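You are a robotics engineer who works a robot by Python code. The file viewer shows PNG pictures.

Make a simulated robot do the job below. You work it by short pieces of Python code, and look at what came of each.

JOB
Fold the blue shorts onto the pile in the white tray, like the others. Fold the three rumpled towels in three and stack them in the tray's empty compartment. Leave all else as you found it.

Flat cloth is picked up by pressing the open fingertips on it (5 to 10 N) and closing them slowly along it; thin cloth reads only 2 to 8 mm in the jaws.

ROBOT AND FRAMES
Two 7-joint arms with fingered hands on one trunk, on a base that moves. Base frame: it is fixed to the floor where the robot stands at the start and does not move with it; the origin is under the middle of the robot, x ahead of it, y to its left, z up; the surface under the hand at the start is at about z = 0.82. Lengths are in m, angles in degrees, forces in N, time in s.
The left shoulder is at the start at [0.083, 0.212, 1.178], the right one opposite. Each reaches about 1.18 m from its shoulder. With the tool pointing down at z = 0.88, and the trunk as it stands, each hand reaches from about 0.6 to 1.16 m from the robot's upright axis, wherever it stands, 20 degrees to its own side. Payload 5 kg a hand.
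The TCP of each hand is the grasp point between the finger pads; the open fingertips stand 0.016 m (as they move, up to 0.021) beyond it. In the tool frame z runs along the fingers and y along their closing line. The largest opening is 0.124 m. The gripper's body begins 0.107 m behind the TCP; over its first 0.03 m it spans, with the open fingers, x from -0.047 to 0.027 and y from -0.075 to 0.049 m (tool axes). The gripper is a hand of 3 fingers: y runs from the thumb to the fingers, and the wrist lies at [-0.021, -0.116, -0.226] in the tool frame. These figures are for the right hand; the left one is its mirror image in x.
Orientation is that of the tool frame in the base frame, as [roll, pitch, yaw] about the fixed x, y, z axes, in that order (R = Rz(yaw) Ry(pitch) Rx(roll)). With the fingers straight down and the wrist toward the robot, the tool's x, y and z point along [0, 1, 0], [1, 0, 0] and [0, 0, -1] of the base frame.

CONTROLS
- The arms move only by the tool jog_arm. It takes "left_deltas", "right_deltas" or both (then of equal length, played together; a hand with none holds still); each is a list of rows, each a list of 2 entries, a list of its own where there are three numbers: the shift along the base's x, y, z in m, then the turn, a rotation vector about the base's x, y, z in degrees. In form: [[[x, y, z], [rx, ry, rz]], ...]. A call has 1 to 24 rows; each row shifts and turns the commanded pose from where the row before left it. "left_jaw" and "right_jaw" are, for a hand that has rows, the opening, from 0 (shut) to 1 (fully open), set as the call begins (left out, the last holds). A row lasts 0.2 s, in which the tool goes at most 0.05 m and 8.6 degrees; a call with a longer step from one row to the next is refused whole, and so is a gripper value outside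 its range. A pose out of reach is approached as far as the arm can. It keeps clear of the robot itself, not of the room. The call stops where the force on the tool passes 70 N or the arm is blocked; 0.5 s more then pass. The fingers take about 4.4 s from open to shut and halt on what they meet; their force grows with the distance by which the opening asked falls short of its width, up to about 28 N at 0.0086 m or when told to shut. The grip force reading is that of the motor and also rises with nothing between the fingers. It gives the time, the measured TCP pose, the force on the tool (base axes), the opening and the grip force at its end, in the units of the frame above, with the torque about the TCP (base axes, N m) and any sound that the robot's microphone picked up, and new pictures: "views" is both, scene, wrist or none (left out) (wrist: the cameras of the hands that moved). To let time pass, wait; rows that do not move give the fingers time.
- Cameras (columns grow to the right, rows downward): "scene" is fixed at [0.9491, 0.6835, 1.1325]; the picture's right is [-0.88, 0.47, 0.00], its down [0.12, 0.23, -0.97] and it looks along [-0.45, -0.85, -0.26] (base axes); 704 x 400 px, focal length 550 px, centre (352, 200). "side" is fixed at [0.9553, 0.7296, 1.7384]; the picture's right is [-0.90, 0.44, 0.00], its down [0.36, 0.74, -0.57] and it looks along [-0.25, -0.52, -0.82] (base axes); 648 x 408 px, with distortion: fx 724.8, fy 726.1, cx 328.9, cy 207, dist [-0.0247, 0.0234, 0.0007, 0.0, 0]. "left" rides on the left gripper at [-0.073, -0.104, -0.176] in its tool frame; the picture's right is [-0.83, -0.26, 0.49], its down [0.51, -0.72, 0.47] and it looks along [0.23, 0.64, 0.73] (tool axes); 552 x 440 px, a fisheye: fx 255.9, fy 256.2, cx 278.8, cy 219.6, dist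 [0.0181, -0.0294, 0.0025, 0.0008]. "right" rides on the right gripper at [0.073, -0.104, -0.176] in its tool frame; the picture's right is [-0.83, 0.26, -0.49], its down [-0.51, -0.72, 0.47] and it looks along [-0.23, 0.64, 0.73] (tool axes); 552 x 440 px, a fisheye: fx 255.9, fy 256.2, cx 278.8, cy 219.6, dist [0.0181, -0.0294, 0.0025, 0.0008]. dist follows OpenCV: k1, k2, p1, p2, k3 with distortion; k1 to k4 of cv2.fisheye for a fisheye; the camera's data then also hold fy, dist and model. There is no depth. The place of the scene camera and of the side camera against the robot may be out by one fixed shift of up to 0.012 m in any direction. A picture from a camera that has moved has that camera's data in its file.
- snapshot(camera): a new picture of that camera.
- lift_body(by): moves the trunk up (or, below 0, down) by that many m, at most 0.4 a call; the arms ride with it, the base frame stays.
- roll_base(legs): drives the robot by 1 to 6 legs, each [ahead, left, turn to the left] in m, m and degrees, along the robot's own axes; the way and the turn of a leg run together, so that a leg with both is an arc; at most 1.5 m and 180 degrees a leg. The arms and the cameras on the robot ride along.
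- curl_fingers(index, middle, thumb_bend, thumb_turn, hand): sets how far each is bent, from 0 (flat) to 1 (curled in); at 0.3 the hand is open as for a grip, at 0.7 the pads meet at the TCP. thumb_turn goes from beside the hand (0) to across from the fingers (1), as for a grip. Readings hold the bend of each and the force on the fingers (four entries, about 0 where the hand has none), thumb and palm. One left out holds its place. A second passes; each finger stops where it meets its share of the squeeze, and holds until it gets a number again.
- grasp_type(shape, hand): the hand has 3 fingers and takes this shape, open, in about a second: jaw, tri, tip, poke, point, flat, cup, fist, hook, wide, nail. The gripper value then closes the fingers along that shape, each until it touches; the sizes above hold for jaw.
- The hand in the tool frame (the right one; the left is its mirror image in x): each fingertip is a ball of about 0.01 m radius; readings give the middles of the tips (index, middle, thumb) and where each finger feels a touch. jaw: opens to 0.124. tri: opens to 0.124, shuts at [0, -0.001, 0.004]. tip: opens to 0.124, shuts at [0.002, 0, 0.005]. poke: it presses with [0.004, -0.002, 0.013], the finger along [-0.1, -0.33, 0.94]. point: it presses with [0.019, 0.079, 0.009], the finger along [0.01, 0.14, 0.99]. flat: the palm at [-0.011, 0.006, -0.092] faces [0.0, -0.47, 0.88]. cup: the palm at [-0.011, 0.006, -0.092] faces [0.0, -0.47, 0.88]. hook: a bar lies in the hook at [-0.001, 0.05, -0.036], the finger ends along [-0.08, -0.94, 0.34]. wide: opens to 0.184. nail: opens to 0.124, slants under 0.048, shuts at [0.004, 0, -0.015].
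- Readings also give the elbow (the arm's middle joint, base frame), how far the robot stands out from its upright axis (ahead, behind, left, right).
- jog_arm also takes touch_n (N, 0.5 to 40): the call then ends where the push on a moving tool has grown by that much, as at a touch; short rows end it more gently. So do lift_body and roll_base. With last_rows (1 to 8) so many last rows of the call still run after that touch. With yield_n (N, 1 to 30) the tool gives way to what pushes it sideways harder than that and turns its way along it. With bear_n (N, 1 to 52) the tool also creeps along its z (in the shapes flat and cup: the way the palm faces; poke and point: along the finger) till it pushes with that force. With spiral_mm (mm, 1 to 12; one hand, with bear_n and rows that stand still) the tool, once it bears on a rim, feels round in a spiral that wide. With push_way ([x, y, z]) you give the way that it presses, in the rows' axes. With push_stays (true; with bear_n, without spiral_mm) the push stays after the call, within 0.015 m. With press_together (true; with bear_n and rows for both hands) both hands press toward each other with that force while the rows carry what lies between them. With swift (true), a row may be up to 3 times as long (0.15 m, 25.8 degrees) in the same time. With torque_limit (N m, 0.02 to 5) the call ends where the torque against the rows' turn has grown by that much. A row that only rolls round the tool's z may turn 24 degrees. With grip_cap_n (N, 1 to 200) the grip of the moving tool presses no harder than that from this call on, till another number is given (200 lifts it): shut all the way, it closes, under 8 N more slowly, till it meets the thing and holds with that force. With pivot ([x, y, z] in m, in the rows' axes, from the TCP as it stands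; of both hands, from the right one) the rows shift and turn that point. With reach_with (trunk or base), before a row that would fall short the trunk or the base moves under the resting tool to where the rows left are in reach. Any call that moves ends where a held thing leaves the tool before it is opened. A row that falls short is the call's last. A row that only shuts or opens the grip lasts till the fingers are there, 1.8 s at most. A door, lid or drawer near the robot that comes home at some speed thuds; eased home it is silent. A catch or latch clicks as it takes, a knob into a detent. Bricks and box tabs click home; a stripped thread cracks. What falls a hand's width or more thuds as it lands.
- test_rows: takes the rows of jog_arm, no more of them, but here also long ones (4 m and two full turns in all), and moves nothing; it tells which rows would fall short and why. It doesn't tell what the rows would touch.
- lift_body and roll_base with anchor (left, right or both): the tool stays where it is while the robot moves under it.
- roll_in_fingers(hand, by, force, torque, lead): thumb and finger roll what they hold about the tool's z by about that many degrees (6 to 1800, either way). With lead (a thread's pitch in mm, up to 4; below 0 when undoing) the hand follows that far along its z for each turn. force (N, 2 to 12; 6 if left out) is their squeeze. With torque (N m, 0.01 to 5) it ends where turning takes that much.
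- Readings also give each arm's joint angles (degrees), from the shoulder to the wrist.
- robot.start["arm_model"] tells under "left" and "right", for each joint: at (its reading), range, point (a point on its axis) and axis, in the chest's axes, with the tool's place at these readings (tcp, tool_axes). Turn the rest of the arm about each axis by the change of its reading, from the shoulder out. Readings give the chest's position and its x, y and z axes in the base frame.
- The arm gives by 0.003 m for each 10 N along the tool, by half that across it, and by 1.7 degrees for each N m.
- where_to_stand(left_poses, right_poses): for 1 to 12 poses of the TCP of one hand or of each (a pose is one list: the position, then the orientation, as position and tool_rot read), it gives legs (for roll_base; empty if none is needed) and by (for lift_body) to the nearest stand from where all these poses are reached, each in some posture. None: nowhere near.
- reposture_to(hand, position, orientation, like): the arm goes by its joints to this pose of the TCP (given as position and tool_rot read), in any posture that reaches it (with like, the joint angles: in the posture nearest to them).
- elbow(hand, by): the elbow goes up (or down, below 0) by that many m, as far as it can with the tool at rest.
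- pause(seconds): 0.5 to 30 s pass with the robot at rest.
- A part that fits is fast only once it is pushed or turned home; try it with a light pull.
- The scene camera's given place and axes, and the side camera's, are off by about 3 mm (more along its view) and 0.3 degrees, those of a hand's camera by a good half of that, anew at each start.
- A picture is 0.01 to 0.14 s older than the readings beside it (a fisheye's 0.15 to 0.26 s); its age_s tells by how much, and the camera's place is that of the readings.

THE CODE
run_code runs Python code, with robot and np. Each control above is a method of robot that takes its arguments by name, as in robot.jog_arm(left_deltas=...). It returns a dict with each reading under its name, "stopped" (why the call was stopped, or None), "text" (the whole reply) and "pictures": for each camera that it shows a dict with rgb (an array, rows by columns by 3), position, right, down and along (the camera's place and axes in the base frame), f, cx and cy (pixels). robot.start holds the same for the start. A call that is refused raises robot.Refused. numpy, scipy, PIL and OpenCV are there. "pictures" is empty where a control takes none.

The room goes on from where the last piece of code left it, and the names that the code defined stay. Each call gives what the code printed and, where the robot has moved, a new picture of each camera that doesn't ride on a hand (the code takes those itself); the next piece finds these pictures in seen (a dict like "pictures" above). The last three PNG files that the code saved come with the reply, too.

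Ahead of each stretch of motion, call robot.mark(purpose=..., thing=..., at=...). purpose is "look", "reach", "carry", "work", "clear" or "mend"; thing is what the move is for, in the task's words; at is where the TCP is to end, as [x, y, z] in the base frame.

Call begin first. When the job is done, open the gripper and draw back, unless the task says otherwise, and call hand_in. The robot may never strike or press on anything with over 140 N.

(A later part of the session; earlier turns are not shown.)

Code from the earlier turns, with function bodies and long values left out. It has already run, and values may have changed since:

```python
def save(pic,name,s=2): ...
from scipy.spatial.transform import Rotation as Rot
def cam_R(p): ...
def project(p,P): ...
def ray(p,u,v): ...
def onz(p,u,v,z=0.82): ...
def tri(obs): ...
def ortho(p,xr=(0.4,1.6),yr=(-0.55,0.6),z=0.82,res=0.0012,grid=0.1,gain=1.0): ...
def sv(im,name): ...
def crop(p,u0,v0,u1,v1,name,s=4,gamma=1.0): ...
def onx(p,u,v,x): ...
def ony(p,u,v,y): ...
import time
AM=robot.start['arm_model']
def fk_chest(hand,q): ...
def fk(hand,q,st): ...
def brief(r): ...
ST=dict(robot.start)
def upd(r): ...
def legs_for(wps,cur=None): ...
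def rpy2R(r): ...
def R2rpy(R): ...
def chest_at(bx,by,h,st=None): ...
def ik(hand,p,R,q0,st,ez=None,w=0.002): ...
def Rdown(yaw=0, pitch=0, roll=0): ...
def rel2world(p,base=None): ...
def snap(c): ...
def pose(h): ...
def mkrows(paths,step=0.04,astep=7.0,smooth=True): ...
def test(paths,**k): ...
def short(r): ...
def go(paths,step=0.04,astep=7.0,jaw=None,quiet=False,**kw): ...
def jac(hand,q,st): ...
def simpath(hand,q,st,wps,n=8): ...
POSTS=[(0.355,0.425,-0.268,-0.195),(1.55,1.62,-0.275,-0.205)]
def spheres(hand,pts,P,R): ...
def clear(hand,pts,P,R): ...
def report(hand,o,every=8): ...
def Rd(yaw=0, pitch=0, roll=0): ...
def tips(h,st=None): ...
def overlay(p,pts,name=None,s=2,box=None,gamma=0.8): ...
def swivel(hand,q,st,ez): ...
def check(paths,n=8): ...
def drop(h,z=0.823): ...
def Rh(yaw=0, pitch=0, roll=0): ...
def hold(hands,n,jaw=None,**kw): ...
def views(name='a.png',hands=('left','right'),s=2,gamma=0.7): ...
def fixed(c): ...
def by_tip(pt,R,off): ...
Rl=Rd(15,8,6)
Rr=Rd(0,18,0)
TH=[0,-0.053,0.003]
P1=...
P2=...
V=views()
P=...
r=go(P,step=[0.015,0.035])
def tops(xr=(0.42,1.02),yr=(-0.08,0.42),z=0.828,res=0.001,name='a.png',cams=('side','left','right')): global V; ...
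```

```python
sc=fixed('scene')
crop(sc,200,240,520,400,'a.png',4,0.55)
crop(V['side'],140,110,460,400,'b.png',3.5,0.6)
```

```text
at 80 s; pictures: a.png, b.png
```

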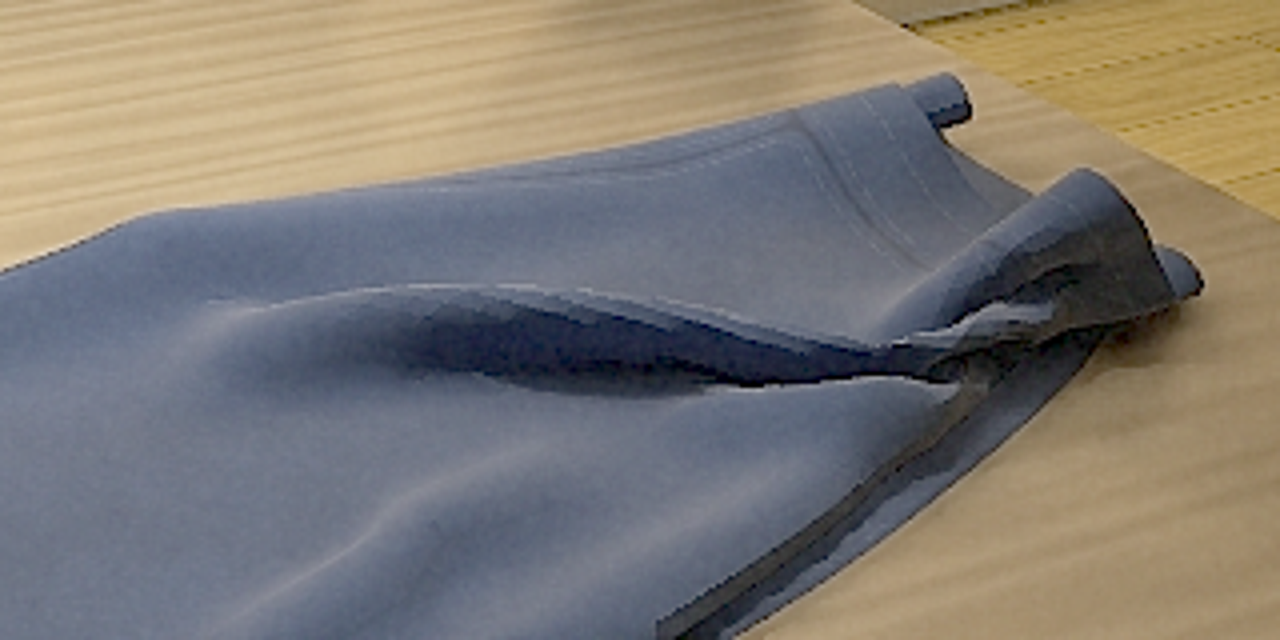

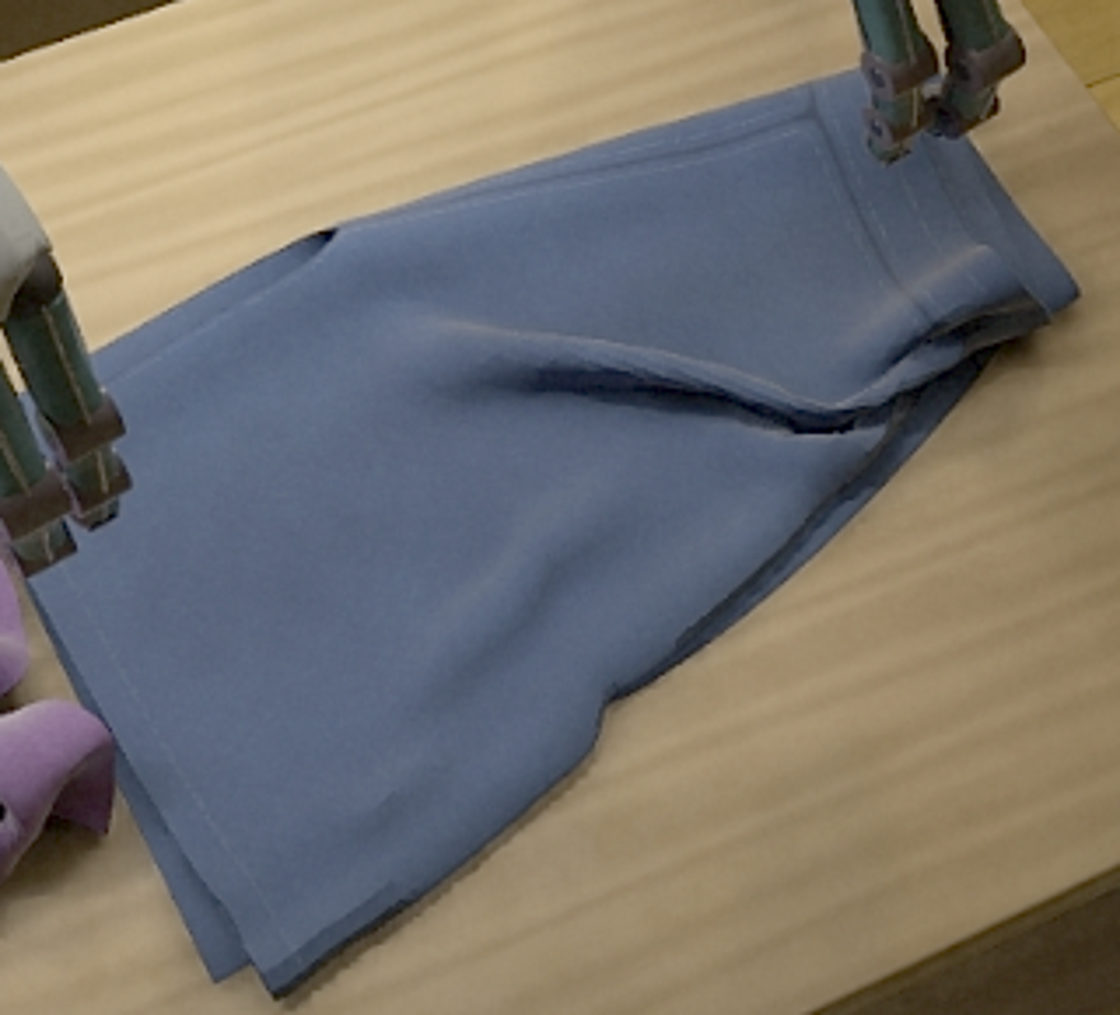

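```python
def allsph(hand,pts,P,R):
    S=spheres(hand,pts,P,R)
    S+= [(P+R@np.array([0,0.0,-0.1]),0.05),(P+R@np.array([0,0,-0.04]),0.04)]
    return S
def armgap(a,b):
    A=allsph('left',a[2],a[3],a[4]); Bb=allsph('right',b[2],b[3],b[4])
    return min(np.linalg.norm(c-d)-r1-r2 for c,r1 in A for d,r2 in Bb)
def pair(c,ang,L,yl,yr,pitch=0):
    """two hands on a line: centre c, normal direction yaw 'ang' (0 => line along x, left hand at -x), length L; hand yaws relative; pitch about the line"""
    Rz=Rot.from_euler('z',ang,degrees=True).as_matrix(); Rx=Rot.from_euler('x',pitch,degrees=True).as_matrix()
    c=np.array(c,float); e=Rz@np.array([1,0,0])
    return (c-e*L/2,Rz@Rx@Rdown(yl)),(c+e*L/2,Rz@Rx@Rdown(yr))
def simseq(seq,ql=None,qr=None,n=6,verbose=True):
    """seq: list of (base or None,[ (leftpose,rightpose), ...])"""
    ql=ql if ql is not None else ST['left_joint angles']; qr=qr if qr is not None else ST['right_joint angles']
    OL=[];OR=[]
    for base,w in seq:
        st=ST if base is None else chest_at(*base)
        ol=simpath('left',ql,st,[a for a,b in w],n); orr=simpath('right',qr,st,[b for a,b in w],n)
        ql=ol[-1][0]; qr=orr[-1][0]; OL+=ol; OR+=orr
    g=[armgap(a,b) for a,b in zip(OL,OR)]
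    if verbose:
        report('left',OL,n); report('right',OR,n); print('armgap',np.array(g).reshape(-1,n).min(1).round(3))
    return OL,OR
Lh=0.205
for B1,B2,yl,yr in [((1.034,-0.742,97),(1.0,-0.74,80),-40,-25),((1.08,-0.70,110),(1.0,-0.72,78),-35,-25)]:
    print(B1,B2)
    simseq([(B1,[pair([0.76,0.188,0.93],90,Lh,yl,yr),pair([0.76,0.188,0.84],90,Lh,yl,yr),pair([0.77,0.188,1.0],80,Lh,yl,yr,5),pair([0.85,0.2,1.19],45,Lh,yl,yr,38)]),
            (B2,[pair([1.32,0.38,1.19],-7,Lh,yl,yr,38),pair([1.31,0.25,1.04],-7,Lh,yl,yr,35),pair([1.29,0.08,0.885],-7,Lh,yl,yr,30)])])
```

```text
(1.034, -0.742, 97) (1.0, -0.74, 80)
left maxerr 0.002 min clear post/table/shelf [ 0.075 -0.03   0.034]
    [0.76 0.09 0.93] [  82.   17.  -32.   94.    4. -115.   62.] elb [ 0.65 -0.32  0.91] [0.08 0.01 0.15]
    [0.76 0.09 0.84] [  76.   17.  -34.   92.    2. -108.   65.] elb [ 0.65 -0.36  0.87] [ 0.15 -0.03  0.21]
    [0.75 0.09 1.  ] [  88.   19.  -33.   96.    7. -115.   52.] elb [ 0.63 -0.31  0.95] [ 0.13 -0.02  0.14]
    [0.78 0.13 1.19] [101.  26. -43. 104.  10. -94.  25.] elb [ 0.58 -0.29  1.05] [0.07 0.07 0.03]
    [1.22 0.39 1.19] [117.   3. -44.  39.  44. -43. -20.] elb [ 0.89 -0.15  1.17] [0.21 0.15 0.03]
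    [1.21 0.26 1.04] [ 97.  16. -47.  78.  30. -54.   2.] elb [ 0.78 -0.18  1.01] [0.28 0.11 0.06]
    [1.19 0.09 0.89] [ 78.  23. -50. 104.  18. -61.  15.] elb [ 0.71 -0.26  0.88] [ 0.2  -0.02  0.2 ]
right maxerr 1.112 min clear post/table/shelf [-0.066  0.107 -0.09 ]
    [0.77 0.24 0.92] [113.  -5. -63.  25.  84. -63. -36.] elb [ 1.11 -0.17  1.13] [0.16 0.2  0.14]
    [1.26 0.2  1.35] [166. -22. 147.  58. 164. -56. -36.] elb [ 1.03 -0.31  1.47] [ 0.26  0.41 -0.09]
    [1.29 0.17 1.39] [170. -20. 147.  58. 164. -61. -30.] elb [ 1.05 -0.33  1.5 ] [ 0.38  0.42 -0.09]
    [ 1.54 -0.15  0.99] [170.   1. 147. 107. 164. -39. -20.] elb [ 1.22 -0.29  1.52] [ 0.11  0.24 -0.09]
    [1.5  0.35 1.23] [153. -12. 147.  53. 164.  -1.  59.] elb [ 1.22 -0.27  1.4 ] [-0.07  0.28 -0.05]
    [1.47 0.22 1.03] [151. -23. 141.  86. 164.  24.  74.] elb [ 1.13 -0.27  1.37] [ 0.18  0.26 -0.02]
    [1.45 0.01 0.85] [148. -23. 147. 112. 164.  45.  62.] elb [ 1.13 -0.26  1.36] [0.07 0.11 0.1 ]
armgap [-0.036  0.295  0.24   0.24   0.1    0.052  0.109]
(1.08, -0.7, 110) (1.0, -0.72, 78)
left maxerr 0.002 min clear post/table/shelf [ 0.024 -0.026  0.038]
    [0.76 0.09 0.93] [  84.    7.  -38.   91.    2. -115.   63.] elb [ 0.68 -0.33  0.91] [0.02 0.01 0.15]
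    [0.76 0.09 0.84] [  78.    9.  -40.   90.    0. -108.   65.] elb [ 0.68 -0.36  0.87] [ 0.19 -0.03  0.21]
    [0.75 0.09 1.  ] [  90.   10.  -39.   94.    6. -115.   53.] elb [ 0.66 -0.32  0.95] [ 0.16 -0.01  0.14]
    [0.78 0.13 1.19] [102.  16. -48. 103.   9. -93.  28.] elb [ 0.6  -0.31  1.05] [0.1  0.07 0.04]
    [1.22 0.39 1.19] [113.   9. -45.  51.  36. -48.  -6.] elb [ 0.86 -0.12  1.14] [0.3  0.15 0.04]
    [1.21 0.26 1.04] [ 94.  19. -47.  84.  24. -57.  11.] elb [ 0.77 -0.16  0.99] [0.27 0.09 0.06]
    [1.19 0.09 0.89] [ 75.  25. -49. 108.  12. -65.  23.] elb [ 0.7  -0.24  0.88] [ 0.2  -0.02  0.2 ]
right maxerr 0.000 min clear post/table/shelf [-0.065  0.095  0.058]
    [0.76 0.29 0.93] [112.  12. -63.  38.  79. -63. -24.] elb [ 1.15 -0.08  1.11] [0.23 0.21 0.14]
    [0.76 0.29 0.84] [107.  10. -63.  35.  79. -58. -28.] elb [ 1.14 -0.09  1.07] [0.28 0.12 0.21]
    [0.79 0.29 1.  ] [113.  20. -63.  53.  75. -62.  -6.] elb [ 1.22 -0.07  1.12] [0.25 0.15 0.14]
    [0.92 0.27 1.19] [107.  43. -55.  95.  37. -56.  57.] elb [ 1.42 -0.1   1.11] [0.09 0.21 0.06]
    [1.42 0.37 1.19] [116.  21. -59.  56.  19. -55.  64.] elb [ 1.46 -0.26  1.15] [-0.06  0.21  0.06]
    [1.41 0.24 1.04] [100.  36. -59.  88.  13. -65.  75.] elb [ 1.56 -0.36  1.05] [-0.03  0.15  0.08]
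    [1.39 0.07 0.89] [ 84.  49. -62. 112.   6. -72.  87.] elb [ 1.62 -0.48  0.98] [-0.04  0.1   0.22]
armgap [-0.01  -0.01  -0.002  0.035  0.042  0.044  0.044]
at 80 s; pictures: none, as the robot has not moved
```

```python
def rodr(a,t):
    c,s=np.cos(t),np.sin(t); x,y,z=a; C=1-c
    return np.array([[c+x*x*C,x*y*C-z*s,x*z*C+y*s],[y*x*C+z*s,c+y*y*C,y*z*C-x*s],[z*x*C-y*s,z*y*C+x*s,c+z*z*C]])
MM={h:dict(at=np.array(AM[h]['at']),p=np.array(AM[h]['point']),a=np.array(AM[h]['axis'])/np.linalg.norm(AM[h]['axis'],axis=1)[:,None],tcp=np.array(AM[h]['tcp']),T=np.array(AM[h]['tool_axes']).T,rg=np.array(AM[h]['range'])) for h in AM}
def fkj(hand,q,st):
    m=MM[hand]; dq=np.radians(np.asarray(q)-m['at']); R=np.array(st['chest axes']).T; t=np.array(st['chest position'],float)
    pts=np.empty((7,3)); ax=np.empty((7,3))
    for i in range(7):
        pts[i]=R@m['p'][i]+t; ax[i]=R@m['a'][i]; R=R@rodr(m['a'][i],dq[i]); t=pts[i]-R@m['p'][i]
    P=R@m['tcp']+t; d=P-pts
    J=np.vstack([np.array([ax[:,1]*d[:,2]-ax[:,2]*d[:,1],ax[:,2]*d[:,0]-ax[:,0]*d[:,2],ax[:,0]*d[:,1]-ax[:,1]*d[:,0]]),ax.T])
    return P,R@m['T'],pts,J
def logR(M):
    v=np.array([M[2,1]-M[1,2],M[0,2]-M[2,0],M[1,0]-M[0,1]])/2; s=np.linalg.norm(v); c=(np.trace(M)-1)/2
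    return v if s<1e-9 else v/s*np.arctan2(s,c)
def solve(hand,q,st,p,Rt,its=8):
    rg=MM[hand]['rg']
    for it in range(its):
        P,R,pts,J=fkj(hand,q,st); e=np.r_[p-P,logR(Rt@R.T)*0.3]; J=J.copy(); J[3:]*=0.3
        if np.linalg.norm(e)<2e-4: break
        dq=np.degrees(J.T@np.linalg.solve(J@J.T+2e-4*np.eye(6),e))
        lock=((q+dq>rg[:,1])|(q+dq<rg[:,0]))
        if lock.any():
            J[:,lock]=0; dq=np.degrees(J.T@np.linalg.solve(J@J.T+2e-4*np.eye(6),e))
        q=np.clip(q+dq*min(1,12/max(1e-9,np.abs(dq).max())),rg[:,0],rg[:,1])
    else: P,R,pts,J=fkj(hand,q,st); e=np.r_[p-P,logR(Rt@R.T)*0.3]
    return q,np.linalg.norm(e),pts,P,R
def simpath(hand,q,st,wps,n=8):
    q=np.array(q,float); out=[]; p0,R0,_,_=fkj(hand,q,st)
    for p1,R1 in wps:
        p1=np.array(p1,float); w=logR(R1@R0.T); an=np.linalg.norm(w)
        for t in np.linspace(0,1,n+1)[1:]:
            o=solve(hand,q,st,p0+(p1-p0)*t,rodr(w/max(an,1e-9),an*t)@R0); q=o[0]; out.append(o)
        p0,R0=p1,R1
    return out
def nullmove(hand,q,st,dz):
    q=np.array(q,float); P,R,pts,J=fkj(hand,q,st); zt=pts[3,2]+dz
    for i in range(60):
        P_,R_,pts,J=fkj(hand,q,st)
        if abs(zt-pts[3,2])<0.002: break
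        nv=np.linalg.svd(J)[2][-1]; g=(fkj(hand,q+nv,st)[2][3,2]-pts[3,2])
        if abs(g)<2e-4: break
        q=solve(hand,np.clip(q+nv*np.clip((zt-pts[3,2])/g,-6,6),MM[hand]['rg'][:,0],MM[hand]['rg'][:,1]),st,P,R)[0]
    return q
def clear(hand,pts,P,R):
    S=spheres(hand,pts,P,R); c=np.array([s[0] for s in S]); rad=np.array([s[1] for s in S]); M=np.maximum
    dp=min((np.hypot(M(M(x0-c[:,0],0),c[:,0]-x1),M(M(y0-c[:,1],0),c[:,1]-y1))-rad).min() for x0,x1,y0,y1 in POSTS)
    dp=min(dp,(1.71-c[:,0]-rad).min())
    def box(x0,x1,y0,y1,z0,z1): return (np.sqrt(M(M(x0-c[:,0],0),c[:,0]-x1)**2+M(M(y0-c[:,1],0),c[:,1]-y1)**2+M(M(z0-c[:,2],0),c[:,2]-z1)**2)-rad).min()
    return dp,min(box(0.43,1.55,-0.36,0.45,0,0.82),box(*HEAP)),box(0.38,1.58,-0.06,0.5,1.425,2)
HEAP=(0.96,1.5,-0.27,0.4,0,0.88)
def score(OL,OR):
    s=9
    for h,O in(('left',OL),('right',OR)):
        for o in O:
            s=min(s,min(clear(h,o[2],o[3],o[4]))-o[1]*10, (o[0][3]-18)*0.003,(118-abs(o[0][5]))*0.01+0.02)
    return s
def search(w,box,ql=None,qr=None,N=150,n=3,seed=0,skip=1,elb=0.12):
    rng=np.random.default_rng(seed); ql=ST['left_joint angles'] if ql is None else ql; qr=ST['right_joint angles'] if qr is None else qr
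    lo=np.array([b[0] for b in box]+[-elb,-elb]); hi=np.array([b[1] for b in box]+[elb,elb]); best=(-99,None)
    for i in range(N):
        x=rng.uniform(lo,hi) if i<N//3 else np.clip(best[1]+rng.normal(size=5)*(hi-lo)*0.15*(1.1-i/N),lo,hi)
        st=chest_at(*x[:3]); O=[]
        for k,(h,q) in enumerate((('left',ql),('right',qr))):
            q=simpath(h,q,st,[w[0][k]],6)[-1][0]; q=nullmove(h,q,st,x[3+k])
            O.append(simpath(h,q,st,[a[k] for a in w],n)[n-1:])
        s=score(*O)
        if s>best[0]: best=(s,x,O)
    print('best',round(best[0],3),best[1].round(3))
    for h,o in zip(('left','right'),best[2]):
        for x in o[::n]: print('  ',h,x[3].round(2),x[0].round(0),'elb',x[2][3].round(2),np.round(clear(h,x[2],x[3],x[4]),2))
    print('  armgap',np.round([armgap(a,b) for a,b in zip(*best[2])][::n],3))
    return best
t0=time.time()
yl,yr=-40,-25
b1=search([pair([0.76,0.188,0.93],90,Lh,yl,yr),pair([0.76,0.188,0.84],90,Lh,yl,yr),pair([0.77,0.188,1.0],80,Lh,yl,yr,5),pair([0.85,0.2,1.19],45,Lh,yl,yr,38)],[(0.95,1.2),(-0.85,-0.6),(90,130)])
b2=search([pair([1.32,0.38,1.19],-7,Lh,yl,yr,38),pair([1.31,0.25,1.04],-7,Lh,yl,yr,35),pair([1.29,0.08,0.885],-7,Lh,yl,yr,30)],[(0.8,1.2),(-0.85,-0.6),(55,100)])
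print(time.time()-t0)
```

```text
best 0.034 [  0.95   -0.695 130.      0.12    0.011]
   left [0.76 0.09 0.93] [ 107.  -12.  -77.   77.   34. -103.   87.] elb [ 0.55 -0.34  1.07] [0.06 0.17 0.2 ]
   left [0.76 0.09 0.84] [102. -12. -82.  75.  31. -97.  89.] elb [ 0.56 -0.35  1.03] [0.07 0.12 0.29]
   left [0.75 0.09 1.  ] [ 113.  -11.  -76.   80.   37. -101.   77.] elb [ 0.53 -0.33  1.12] [0.05 0.22 0.14]
   left [0.78 0.13 1.19] [129.  -8. -80.  88.  29. -81.  52.] elb [ 0.51 -0.35  1.24] [0.04 0.34 0.03]
   right [0.76 0.29 0.93] [103.  60. -64.  75.  88. -61. -15.] elb [ 1.2  -0.04  1.11] [0.31 0.15 0.2 ]
   right [0.76 0.29 0.84] [ 97.  59. -66.  73.  88. -54. -17.] elb [ 1.2  -0.04  1.08] [0.31 0.1  0.26]
   right [0.79 0.29 1.  ] [105.  66. -63.  82.  85. -60.  -1.] elb [ 1.24 -0.05  1.13] [0.27 0.17 0.14]
   right [0.92 0.27 1.19] [103.  91. -57. 109.  51. -42.  61.] elb [ 1.41 -0.16  1.19] [0.07 0.23 0.06]
  armgap [0.02  0.024 0.049 0.052]
best 0.02 [ 0.982 -0.771 74.513  0.021  0.12 ]
   left [1.22 0.39 1.19] [121.   8. -52.  31.  53. -39. -22.] elb [ 0.9  -0.16  1.2 ] [0.37 0.25 0.03]
   left [1.21 0.26 1.04] [103.  24. -56.  75.  34. -49.   9.] elb [ 0.76 -0.17  1.05] [0.25 0.15 0.17]
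   left [1.19 0.09 0.88] [ 85.  32. -58. 101.  20. -57.  25.] elb [ 0.68 -0.24  0.94] [0.17 0.04 0.31]
   right [1.42 0.37 1.19] [ 140.    2. -147.   27.   92.  -23.   76.] elb [ 1.33 -0.3   1.3 ] [0.14 0.34 0.03]
   right [1.41 0.24 1.04] [ 149.   16. -146.   74.   37.  -36.  131.] elb [ 1.43 -0.36  1.37] [0.06 0.2  0.1 ]
   right [1.39 0.07 0.88] [ 146.   27. -147.  101.   19.  -54.  144.] elb [ 1.51 -0.4   1.33] [0.02 0.06 0.23]
  armgap [0.052 0.052 0.052]
8.986193180084229
at 80 s; pictures: none, as the robot has not moved
```

```python
w2=[pair([1.32,0.38,1.19],-7,Lh,yl,yr,38),pair([1.31,0.25,1.04],-7,Lh,yl,yr,35),pair([1.29,0.08,0.885],-7,Lh,yl,yr,30)]
for seed,box in [(1,[(0.75,1.0),(-0.75,-0.58),(50,90)]),(2,[(0.85,1.1),(-0.8,-0.62),(70,110)])]:
    b2=search(w2,box,ql=[90,28,-45,78,32,-90,16],qr=[85,25,-30,80,30,-70,30],N=300,seed=seed,elb=0.06)
b1=search([pair([0.76,0.188,0.93],90,Lh,yl,yr),pair([0.76,0.188,0.84],90,Lh,yl,yr),pair([0.77,0.188,1.0],80,Lh,yl,yr,5),pair([0.85,0.2,1.17],45,Lh,yl,yr,38)],[(0.98,1.2),(-0.8,-0.62),(100,120)],N=240)
```

```text
best 0.034 [ 0.768 -0.643 60.888  0.039  0.06 ]
   left [1.22 0.39 1.19] [117.  18. -59.  58.  31. -53.  13.] elb [ 0.75 -0.01  1.16] [0.18 0.26 0.03]
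   left [1.21 0.26 1.04] [103.  25. -62.  85.  19. -64.  31.] elb [ 0.68 -0.01  1.06] [0.16 0.16 0.17]
   left [1.19 0.09 0.89] [ 89.  27. -67. 105.   8. -75.  45.] elb [ 0.64 -0.05  0.96] [0.14 0.04 0.31]
   right [1.42 0.37 1.19] [126.  10. -77.  32.  52. -31.  44.] elb [ 1.27 -0.28  1.22] [0.17 0.26 0.06]
   right [1.41 0.24 1.04] [114.  33. -80.  73.  30. -41.  72.] elb [ 1.4  -0.42  1.13] [0.08 0.18 0.19]
   right [1.39 0.07 0.88] [101.  50. -80.  99.  17. -46.  84.] elb [ 1.45 -0.56  1.07] [0.07 0.06 0.34]
  armgap [0.052 0.052 0.052]
best 0.033 [ 0.86  -0.693 70.353  0.054  0.05 ]
   left [1.22 0.39 1.19] [122.  12. -68.  48.  44. -43.   7.] elb [ 0.78 -0.07  1.2 ] [0.25 0.28 0.03]
   left [1.21 0.26 1.04] [109.  23. -71.  81.  27. -54.  30.] elb [ 0.69 -0.07  1.1 ] [0.2  0.18 0.17]
   left [1.19 0.09 0.89] [ 95.  29. -74. 104.  13. -66.  45.] elb [ 0.64 -0.1   1.  ] [0.15 0.06 0.31]
   right [1.42 0.37 1.19] [119.  17. -59.  44.  29. -43.  52.] elb [ 1.35 -0.28  1.17] [0.12 0.21 0.06]
   right [1.41 0.24 1.04] [102.  35. -60.  80.  20. -53.  67.] elb [ 1.46 -0.4   1.06] [0.04 0.13 0.2 ]
   right [1.39 0.07 0.88] [ 84.  51. -60. 105.  12. -58.  79.] elb [ 1.51 -0.54  1.  ] [0.05 0.04 0.34]
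  armgap [0.052 0.052 0.052]
best 0.054 [  0.98   -0.753 120.      0.12    0.066]
   left [0.76 0.09 0.93] [ 109.   -2.  -75.   73.   35. -100.   85.] elb [ 0.57 -0.35  1.08] [0.09 0.18 0.2 ]
   left [0.76 0.09 0.84] [103.  -2. -79.  71.  32. -94.  87.] elb [ 0.58 -0.36  1.04] [0.1  0.12 0.29]
   left [0.75 0.09 1.  ] [114.  -1. -75.  76.  37. -98.  75.] elb [ 0.55 -0.35  1.13] [0.08 0.23 0.14]
   left [0.78 0.13 1.17] [127.   3. -82.  85.  28. -78.  51.] elb [ 0.53 -0.37  1.23] [0.06 0.32 0.05]
   right [0.76 0.29 0.93] [120.  37. -90.  48. 107. -55. -29.] elb [ 1.14 -0.09  1.17] [0.34 0.19 0.18]
   right [0.76 0.29 0.84] [114.  35. -90.  45. 108. -50. -33.] elb [ 1.13 -0.1   1.12] [0.35 0.11 0.22]
   right [0.79 0.29 1.  ] [125.  44. -92.  59. 102. -51. -12.] elb [ 1.2 -0.1  1.2] [0.28 0.24 0.12]
   right [0.92 0.27 1.17] [133.  70. -93.  96.  48. -36.  64.] elb [ 1.41 -0.19  1.22] [0.07 0.26 0.08]
  armgap [0.002 0.006 0.035 0.052]
at 80 s; pictures: none, as the robot has not moved
```

```python
def ride(h,q,Ba,Bb,n=4):
    out=[]
    for t in np.linspace(0,1,n+1)[1:]:
        st=chest_at(*(np.array(Ba)*(1-t)+np.array(Bb)*t)); P,R,pts,_=fkj(h,q,st); out.append((q,0,pts,P,R))
    return out
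def cem(f,x0,sig,lo,hi,T=50,pop=24,seed=0):
    rng=np.random.default_rng(seed); m=np.array(x0,float); sig=np.array(sig,float); C=np.eye(len(m)); best=(f(m),m.copy()); t0=time.time(); g=0
    while time.time()-t0<T:
        Zs=rng.multivariate_normal(np.zeros(len(m)),C,pop); X=np.clip(m+Zs*sig,lo,hi); s=np.array([f(x) for x in X]); o=np.argsort(-s)[:pop//4]
        if s[o[0]]>best[0]: best=(s[o[0]],X[o[0]].copy())
        D=(X[o]-m)/sig; C=0.85*C+0.15*D.T@D/len(o); m=X[o].mean(0); g+=1
    print('gens',g,'best',round(best[0],4),best[1].round(3)); return best[1]
QL0=[107,-5,-75,77,34,-100,87]; QR0=[103,55,-64,70,88,-61,-15]
def carry(x,show=False):
    B1=x[0:3]; B2=x[10:13]; yl,yr=x[13:15]; s1=chest_at(*B1); s2=chest_at(*B2)
    w1=[pair([0.76,0.188,0.88],90,Lh,yl,yr),pair([0.76,0.188,0.84],90,Lh,yl,yr),pair([0.77,0.188,1.0],80,Lh,yl,yr,8),pair([x[5],x[6],1.18],x[7],Lh,yl,yr,38)]
    w2=[pair([1.32,0.38,1.18],-7,Lh,yl,yr,38),pair([1.31,0.25,1.04],-7,Lh,yl,yr,35),pair([1.29,0.08,0.885],-7,Lh,yl,yr,30)]
    O=[]
    for k,(h,q) in enumerate((('left',QL0),('right',QR0))):
        q=simpath(h,q,s1,[w1[0][k]],3)[-1][0]; q=nullmove(h,q,s1,x[3+k])
        o=simpath(h,q,s1,[a[k] for a in w1],2); q=nullmove(h,o[-1][0],s1,x[8+k])
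        o+=ride(h,q,B1,B2); o+=simpath(h,q,s2,[a[k] for a in w2],2); O.append(o)
    gap=[armgap(a,b) for a,b in zip(O[0][:8],O[1][:8])]
    Pl=np.array([o[3] for o in O[0]]); plen=np.linalg.norm(np.diff(Pl,axis=0),axis=1).sum()
    sc_=[]
    for h,Oo in(('left',O[0]),('right',O[1])):
        for o in Oo:
            c=clear(h,o[2],o[3],o[4]); sc_+=[min(c[0],c[1]+0.01,c[2]+0.02)-o[1]*10,(o[0][3]-14)*0.003,(117-abs(o[0][5]))*0.01]
    sc_+=[g+0.02 for g in gap]
    s=-np.log(np.exp(-np.clip(np.array(sc_),-0.5,1)/0.01).sum())*0.01
    if show:
        for h,o in zip(('left','right'),O):
            for a in o[1::2]: print('  ',h,a[3].round(2),a[0].round(0),'elb',a[2][3].round(2),np.round(clear(h,a[2],a[3],a[4]),2))
        print(np.round(gap,3),plen)
    return s-0.03*plen-0.03*(abs(x[8])+abs(x[9]))-0.0002*(abs(yl)+abs(yr))
x0=[1.05,-0.68,125,0,0, 0.75,0.3,55, -0.05,-0.03, 0.84,-0.68,70,-40,-25]
lo=[0.9,-0.85,100,-0.15,-0.15,0.6,0.1,10,-0.25,-0.25,0.72,-0.8,55,-50,-45]; hi=[1.25,-0.62,140,0.15,0.15,1.05,0.42,80,0.1,0.1,1.05,-0.63,90,0,0]
xb=cem(carry,x0,[0.04,0.03,5,0.04,0.04,0.06,0.05,8,0.05,0.05,0.04,0.03,5,6,6],lo,hi,T=80)
carry(xb,True)
```

```text
gens 120 best -0.0124 [  1.175  -0.62  120.458  -0.004   0.016   0.788   0.29   77.434   0.
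  -0.041   0.72   -0.63   72.367 -31.227  -0.185]
   left [0.76 0.09 0.88] [ 101.   22.  -72.   95.   34. -103.   88.] elb [ 0.61 -0.36  1.03] [0.12 0.13 0.25]
   left [0.76 0.09 0.84] [  99.   22.  -74.   94.   32. -100.   89.] elb [ 0.61 -0.36  1.01] [0.13 0.11 0.29]
   left [0.75 0.09 1.  ] [ 110.   23.  -72.   99.   36. -105.   78.] elb [ 0.59 -0.35  1.1 ] [0.11 0.2  0.14]
   left [0.77 0.19 1.18] [ 127.   10.  -83.   84.   22. -105.   66.] elb [ 0.67 -0.27  1.23] [0.17 0.33 0.05]
   left [0.9  0.28 1.18] [ 127.   10.  -83.   84.   22. -105.   66.] elb [ 0.63 -0.1   1.23] [0.15 0.31 0.05]
   left [1.05 0.22 1.18] [ 127.   10.  -83.   84.   22. -105.   66.] elb [ 0.65 -0.02  1.23] [0.1  0.3  0.05]
   left [1.22 0.39 1.18] [127.  -5. -79.  36.  36. -43.  31.] elb [ 0.76 -0.06  1.23] [0.14 0.3  0.05]
   left [1.21 0.26 1.04] [117.   6. -84.  71.  22. -60.  53.] elb [ 0.67 -0.03  1.15] [0.11 0.19 0.17]
   left [1.19 0.09 0.89] [106.   9. -90.  92.  11. -75.  67.] elb [ 0.65 -0.04  1.05] [0.1  0.06 0.28]
   right [0.76 0.29 0.88] [110.  22. -73.  47.  97. -62. -41.] elb [1.21 0.02 1.1 ] [0.19 0.13 0.23]
   right [0.76 0.29 0.84] [108.  21. -74.  45.  97. -60. -43.] elb [1.21 0.02 1.08] [0.2  0.1  0.25]
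   right [0.79 0.29 1.  ] [114.  32. -72.  64.  94. -58. -23.] elb [1.3  0.04 1.14] [0.17 0.18 0.15]
   right [0.81 0.39 1.18] [114.  33. -54.  54. 110. -48. -43.] elb [1.31 0.04 1.14] [0.16 0.18 0.07]
   right [1.03 0.45 1.18] [108.  28. -35.  54.  93. -56. -41.] elb [ 1.31 -0.07  1.1 ] [0.2  0.14 0.07]
   right [1.23 0.32 1.18] [108.  28. -35.  54.  93. -56. -41.] elb [ 1.27 -0.27  1.1 ] [0.18 0.14 0.07]
   right [1.42 0.37 1.18] [115.  28. -45.  40.  65. -36. -13.] elb [ 1.28 -0.26  1.15] [0.16 0.19 0.07]
   right [1.41 0.24 1.04] [ 94.  47. -45.  75.  55. -36.  10.] elb [ 1.36 -0.41  1.04] [0.07 0.12 0.2 ]
   right [1.39 0.07 0.89] [ 69.  65. -40.  98.  44. -29.  29.] elb [ 1.4  -0.59  1.01] [0.06 0.05 0.34]
[0.051 0.051 0.051 0.051 0.054 0.055 0.055 0.055] 1.4086913829463446
at 80 s; pictures: none, as the robot has not moved
```

```python
xc=np.array([1.17,-0.635,121, -0.02,0.0, 0.79,0.27,72, 0,-0.03, 0.75,-0.645,72,-31,-5])
print(carry(xc,True))
def anchored(h,q,Ba,Bb,n=6):
    P,R,_,_=fkj(h,q,chest_at(*Ba)); out=[]
    for t in np.linspace(0,1,n+1)[1:]:
        o=solve(h,np.array(q,float),chest_at(*(np.array(Ba)*(1-t)+np.array(Bb)*t)),P,R,20); q=o[0]; out.append(o)
    return out
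B0=ST['robot x, y, heading']; B1=xc[:3]; yl,yr=xc[13:15]
pre=pair([0.76,0.188,0.90],90,Lh,yl,yr)
print('--- ride')
for k,h in enumerate(('left','right')):
    Rz=Rot.from_euler('z',B0[2]-B1[2],degrees=True).as_matrix(); up=pre[k][0]+[0,0,0.08]
    p=Rz@(up-[B1[0],B1[1],0])+[B0[0],B0[1],0]; R=Rz@pre[k][1]
    o=simpath(h,ST[h+'_joint angles'],ST,[(p,R)],6); o+=ride(h,o[-1][0],B0,B1,6); o+=simpath(h,o[-1][0],chest_at(*B1),[pre[k]],6); report(h,o,6)
print('--- anchored')
for k,h in enumerate(('left','right')):
    o=anchored(h,ST[h+'_joint angles'],B0,B1); o+=simpath(h,o[-1][0],chest_at(*B1),[pre[k]],6); report(h,o,6)
```

```text
left [0.76 0.09 0.88] [ 100.   19.  -70.   92.   31. -104.   86.] elb [ 0.62 -0.36  1.02] [0.14 0.12 0.25]
   left [0.76 0.09 0.84] [  97.   19.  -71.   91.   29. -101.   87.] elb [ 0.62 -0.37  1.  ] [0.14 0.1  0.29]
   left [0.75 0.09 1.  ] [ 108.   20.  -69.   96.   33. -105.   75.] elb [ 0.6  -0.35  1.09] [0.12 0.19 0.14]
   left [0.76 0.17 1.18] [ 125.   11.  -80.   87.   20. -101.   62.] elb [ 0.65 -0.3   1.22] [0.15 0.32 0.05]
   left [0.92 0.27 1.18] [ 125.   11.  -80.   87.   20. -101.   62.] elb [ 0.63 -0.12  1.22] [0.14 0.31 0.05]
   left [1.09 0.2  1.18] [ 125.   11.  -80.   87.   20. -101.   62.] elb [ 0.66 -0.03  1.22] [0.13 0.3  0.05]
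   left [1.22 0.39 1.18] [125.  -1. -77.  40.  35. -44.  30.] elb [ 0.76 -0.06  1.22] [0.16 0.3  0.05]
   left [1.21 0.26 1.04] [115.  10. -81.  74.  21. -60.  51.] elb [ 0.68 -0.03  1.13] [0.14 0.19 0.18]
   left [1.19 0.09 0.89] [104.  13. -86.  95.  10. -75.  64.] elb [ 0.65 -0.05  1.04] [0.12 0.06 0.3 ]
   right [0.76 0.29 0.88] [108.  22. -67.  47.  90. -63. -37.] elb [1.21 0.01 1.09] [0.2  0.12 0.24]
   right [0.76 0.29 0.84] [106.  22. -67.  46.  90. -61. -39.] elb [1.2  0.   1.07] [0.2  0.09 0.26]
   right [0.79 0.29 1.  ] [111.  32. -65.  64.  87. -60. -18.] elb [1.29 0.02 1.12] [0.18 0.16 0.15]
   right [0.82 0.37 1.18] [110.  38. -52.  66.  93. -42. -21.] elb [1.34 0.02 1.12] [0.15 0.16 0.07]
   right [1.06 0.42 1.18] [105.  35. -41.  66.  85. -48. -21.] elb [ 1.37 -0.11  1.09] [0.13 0.13 0.07]
   right [1.28 0.28 1.18] [105.  35. -41.  66.  85. -48. -21.] elb [ 1.34 -0.33  1.09] [0.11 0.14 0.07]
   right [1.42 0.37 1.18] [115.  27. -48.  43.  57. -35.   3.] elb [ 1.3  -0.27  1.15] [0.15 0.19 0.07]
   right [1.41 0.24 1.04] [ 95.  45. -47.  77.  45. -38.  24.] elb [ 1.39 -0.42  1.04] [0.06 0.12 0.2 ]
   right [1.39 0.07 0.89] [ 71.  62. -43. 100.  33. -34.  42.] elb [ 1.43 -0.59  1.  ] [0.06 0.04 0.34]
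[0.04  0.04  0.04  0.039 0.047 0.048 0.047 0.048] 1.4353640873304871
-0.01761591896298743
--- ride
left maxerr 0.000 min clear post/table/shelf [0.083 0.039 0.143]
    [0.95 0.08 0.98] [ 100.   15.  -57.   93.   27. -113.   77.] elb [ 0.67 -0.26  1.02] [0.08 0.04 0.14]
    [0.76 0.09 0.98] [ 100.   15.  -57.   93.   27. -113.   77.] elb [ 0.64 -0.34  1.02] [0.14 0.12 0.15]
    [0.76 0.09 0.9 ] [  94.   16.  -60.   93.   24. -108.   79.] elb [ 0.64 -0.36  0.98] [0.15 0.08 0.16]
right maxerr 0.000 min clear post/table/shelf [0.111 0.123 0.133]
    [1.04 0.27 0.98] [112.  22. -61.  48.  86. -71. -33.] elb [ 1.33 -0.16  1.12] [0.11 0.15 0.13]
    [0.76 0.29 0.98] [112.  22. -61.  48.  86. -71. -33.] elb [1.2  0.01 1.12] [0.17 0.16 0.15]
    [0.76 0.29 0.9 ] [107.  22. -61.  48.  85. -67. -36.] elb [1.21 0.01 1.08] [0.2  0.12 0.16]
--- anchored
left maxerr 0.000 min clear post/table/shelf [ 0.075 -0.006  0.141]
    [0.6  0.16 0.99] [ 96.  13. -31.  70.  36. -85.   5.] elb [ 0.65 -0.34  1.  ] [0.07 0.08 0.14]
    [0.76 0.09 0.9 ] [  82.    5.  -41.   93.    2. -112.   61.] elb [ 0.73 -0.35  0.89] [ 0.14 -0.01  0.16]
right maxerr 0.000 min clear post/table/shelf [0.111 0.125 0.13 ]
    [0.95 0.2  1.  ] [108.  47. -67. 103.  48. -93.  68.] elb [1.41 0.01 1.11] [0.11 0.15 0.13]
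    [0.76 0.29 0.9 ] [108.  22. -64.  48.  87. -66. -36.] elb [1.21 0.01 1.09] [0.12 0.12 0.15]
at 80 s; pictures: none, as the robot has not moved
```

```python
robot.mark(purpose='reach',thing='blue shorts',at=[0.757,0.095,0.88])
r=upd(robot.roll_base(legs=legs_for([tuple(B1)]),anchor='both')); short(r)
if not r['stopped']:
    q=nullmove('left',ST['left_joint angles'],ST,0.085); P_,R_,pts,_=fkj('left',q,ST); print(pts[3],clear('left',pts,P_,R_))
    Lh=0.19; yl,yr=-30,-5
    pre=pair([0.757,0.19,0.88],90,Lh,yl,yr); mid=pair([0.757,0.19,0.94],90,Lh,yl,yr)
    simseq([(None,[mid,pre])],ql=q)
```

```text
t=83.8 stop=None
 L p[0.6071, 0.1659, 0.9886] rot[179.8, -0.2, -170.3] F[0.0, -0.2, 0.2] w0.0844 g0.0 ff[0.0, 0.0, 0.0, 0.0, 0.1, 0.0] elb[0.65, -0.34, 1.0] q[96, 13, -31, 70, 36, -85, 6]
 R p[0.9573, 0.2026, 1.0014] rot[179.6, 0.0, -170.2] F[-0.2, -0.1, 0.1] w0.0821 g0.0 ff[0.0, 0.0, 0.0, 0.0, 0.0, 0.1] elb[1.42, 0.01, 1.11] q[107, 47, -65, 103, 48, -93, 68]
 base [1.1822, -0.6359, 120.9] chest [1.1417, -0.5754, 1.1895]
[ 0.582  -0.3769  1.0885] (np.float64(0.07882762401894251), np.float64(0.18899242788763887), np.float64(0.14107457560814357))
left maxerr 0.000 min clear post/table/shelf [0.09  0.112 0.149]
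    [0.76 0.09 0.94] [ 102.   17.  -66.   91.   32. -108.   83.] elb [ 0.63 -0.34  1.04] [0.09 0.14 0.15]
    [0.76 0.09 0.88] [  99.   18.  -68.   90.   30. -104.   85.] elb [ 0.63 -0.36  1.01] [0.14 0.11 0.2 ]
right maxerr 0.000 min clear post/table/shelf [0.114 0.116 0.139]
    [0.76 0.28 0.94] [110.  21. -63.  49.  86. -68. -34.] elb [1.21 0.01 1.11] [0.11 0.14 0.14]
    [0.76 0.28 0.88] [106.  21. -63.  47.  86. -65. -36.] elb [1.21 0.   1.08] [0.2  0.12 0.2 ]
armgap [-0.003  0.027]
at 84 s; pictures: scene, side
```

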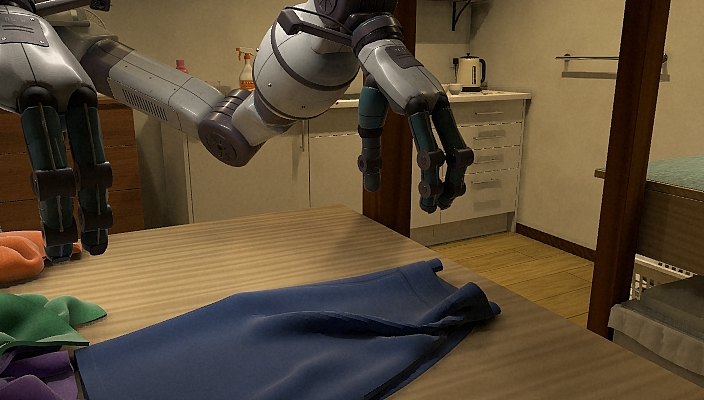

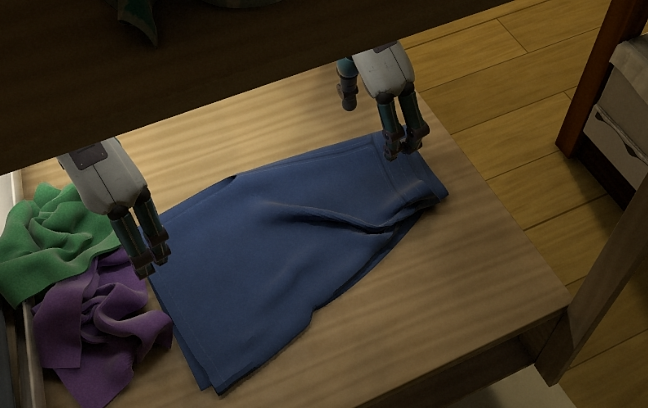

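```python
r=upd(robot.elbow(hand='left',by=0.07))
W=[(([0.68,0.06,0.96],Rdown(40)),([0.85,0.29,0.97],Rdown(55))),pair([0.757,0.19,0.91],90,Lh,yl,yr),pair([0.757,0.19,0.875],90,Lh,yl,yr)]
OL,OR=simseq([(None,W)])
def PW(W): return {'left':[a for a,b in W],'right':[b for a,b in W]}
t=test(PW(W)); print(t)
if t==['every row is in reach'] and min(armgap(a,b) for a,b in zip(OL,OR))>0.012:
    r=go(PW(W),step=0.03,jaw={'left':0.38,'right':0.38})
    time.sleep(0.5)
    V={h:snap(h) for h in('left','right')}
    sv(np.hstack([overlay(V['left'],drop('left',0.826),s=2,box=(150,100,500,440),gamma=0.6),overlay(V['right'],drop('right',0.826),s=2,box=(50,100,400,440),gamma=0.7)]),'a.png')
    print(drop('left'),drop('right'))
```

```text
left maxerr 0.000 min clear post/table/shelf [0.087 0.087 0.146]
    [0.68 0.06 0.96] [ 99.  28. -58.  97.  37. -96.  60.] elb [ 0.57 -0.42  1.03] [0.09 0.14 0.15]
    [0.76 0.09 0.91] [  97.   16.  -62.   91.   27. -108.   81.] elb [ 0.64 -0.35  1.  ] [0.12 0.1  0.18]
    [0.76 0.09 0.88] [  95.   17.  -63.   90.   25. -105.   82.] elb [ 0.64 -0.36  0.99] [0.15 0.09 0.23]
right maxerr 0.000 min clear post/table/shelf [0.11  0.113 0.135]
    [0.85 0.29 0.97] [108.  36. -65.  74.  69. -67.  10.] elb [1.33 0.02 1.1 ] [0.11 0.14 0.14]
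    [0.76 0.28 0.91] [108.  21. -62.  48.  85. -67. -35.] elb [1.21 0.01 1.09] [0.17 0.13 0.17]
    [0.76 0.28 0.88] [106.  21. -62.  47.  85. -65. -36.] elb [1.21 0.   1.07] [0.2  0.11 0.23]
armgap [0.086 0.027 0.027]
['every row is in reach']
t=88.1 stop=None
 L p[0.7568, 0.0945, 0.8748] rot[-179.9, 0.1, -119.9] F[-0.1, 0.0, 1.0] w0.0475 g0.0 ff[0.1, 0.1, 0.0, 0.2, 0.0, 0.0] elb[0.64, -0.36, 0.98] q[95, 16, -63, 90, 25, -106, 81]
 R p[0.7573, 0.2852, 0.8741] rot[180.0, 0.0, -95.0] F[0.2, 0.2, 0.3] w0.0471 g0.0 ff[0.1, 0.0, 0.0, 0.1, 0.0, 0.0] elb[1.2, 0.0, 1.07] q[105, 20, -61, 47, 84, -65, -36]
 base [1.1823, -0.6358, 120.9] chest [1.1422, -0.5744, 1.1891]
  + left joints allow a turn about the tool's z of: [230.0, -60.0]
  + right joints allow a turn about the tool's z of: [50.0, -20.0]
[[0.7318 0.1173 0.823 ]
 [0.7199 0.0973 0.823 ]
 [0.7862 0.0783 0.823 ]] [[0.7238 0.2792 0.823 ]
 [0.7255 0.3027 0.823 ]
 [0.7908 0.2826 0.823 ]]
at 88 s; pictures: scene, side, a.png
```

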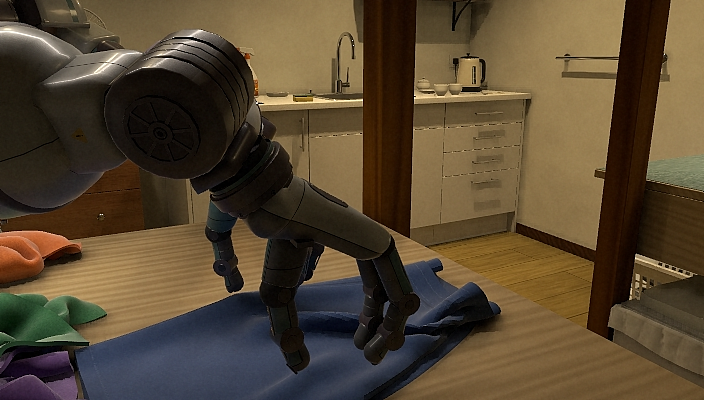

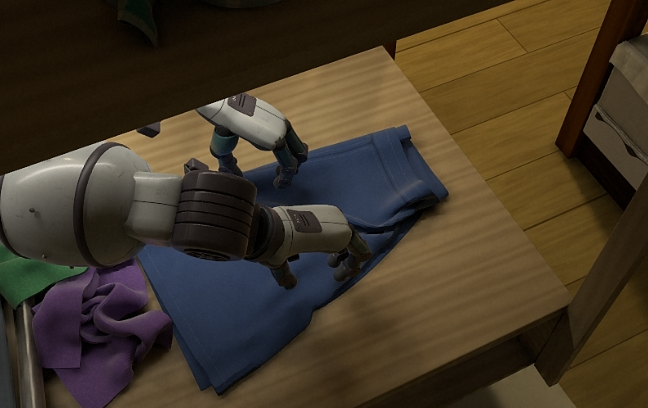

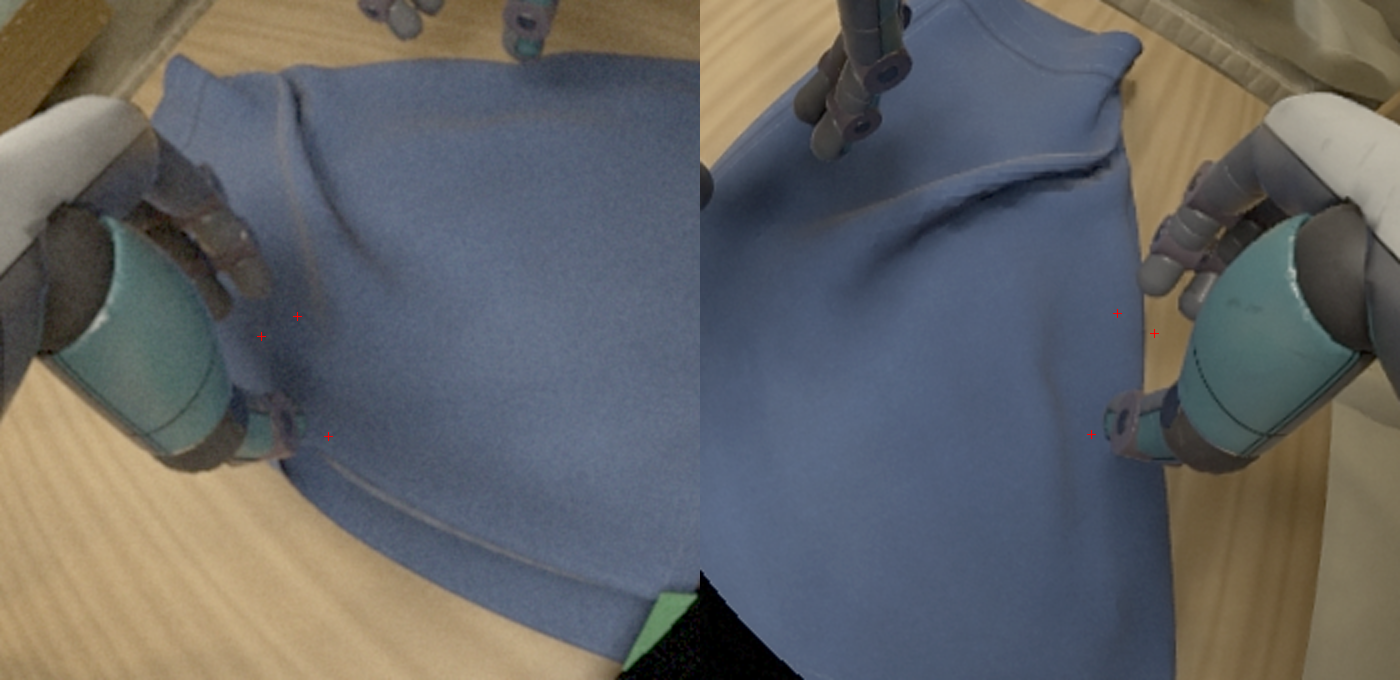

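```python
robot.mark(purpose='reach',thing='blue shorts',at=[0.757,0.093,0.84])
r=go({'left':[([0.755,0.093,0.847],Rh(60,2))],'right':[([0.758,0.272,0.843],Rh(88,1.5))]},step=0.012,quiet=True)
r=hold(['left','right'],6,bear_n=8); short(r)
r=hold(['left','right'],10,jaw=0,bear_n=8); short(r)
V=views()
```

```text
t=91.5 stop=None
 L p[0.7549, 0.0927, 0.8426] rot[178.0, 0.2, -119.9] F[0.4, 0.7, 9.1] w0.0460 g0.0 ff[0.1, 0.0, 0.0, 0.0, 0.1, 0.1] elb[0.64, -0.37, 0.97] q[93, 17, -65, 90, 22, -103, 83]
 R p[0.7565, 0.2717, 0.8347] rot[178.9, 0.3, -91.9] F[0.2, 0.2, 6.2] w0.0479 g0.1 ff[0.0, 0.0, 0.1, 0.1, 0.0, 0.0] elb[1.21, -0.0, 1.05] q[102, 21, -61, 48, 86, -63, -40]
 base [1.1823, -0.6359, 120.9] chest [1.1432, -0.5765, 1.1893]
  + left_mean force: [-0.06, 0.54, 4.2]
  + right_mean force: [0.15, 0.16, 3.31]
  + left joints allow a turn about the tool's z of: [240.0, -70.0]
  + right joints allow a turn about the tool's z of: [50.0, -20.0]
t=95.8 stop=None
 L p[0.7556, 0.0918, 0.8416] rot[177.9, 0.1, -120.0] F[1.0, -0.2, 7.6] w0.0000 g27.8 ff[0.0, 0.1, 0.0, 0.0, 0.0, 0.0] elb[0.64, -0.37, 0.97] q[93, 17, -65, 91, 22, -103, 83]
 R p[0.7559, 0.2707, 0.8349] rot[178.5, 0.3, -91.9] F[-0.9, -1.1, 8.0] w0.0000 g28.3 ff[0.0, 0.0, 0.1, 0.0, 0.0, 0.0] elb[1.21, -0.0, 1.05] q[102, 21, -61, 48, 86, -63, -40]
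 base [1.1823, -0.6359, 120.9] chest [1.1432, -0.5768, 1.1892]
  + left_mean force: [1.15, -0.33, 7.61]
  + right_mean force: [-0.79, -1.18, 7.99]
  + left joints allow a turn about the tool's z of: [240.0, -70.0]
  + right joints allow a turn about the tool's z of: [50.0, -20.0]
at 96 s; pictures: scene, side, a.png
```

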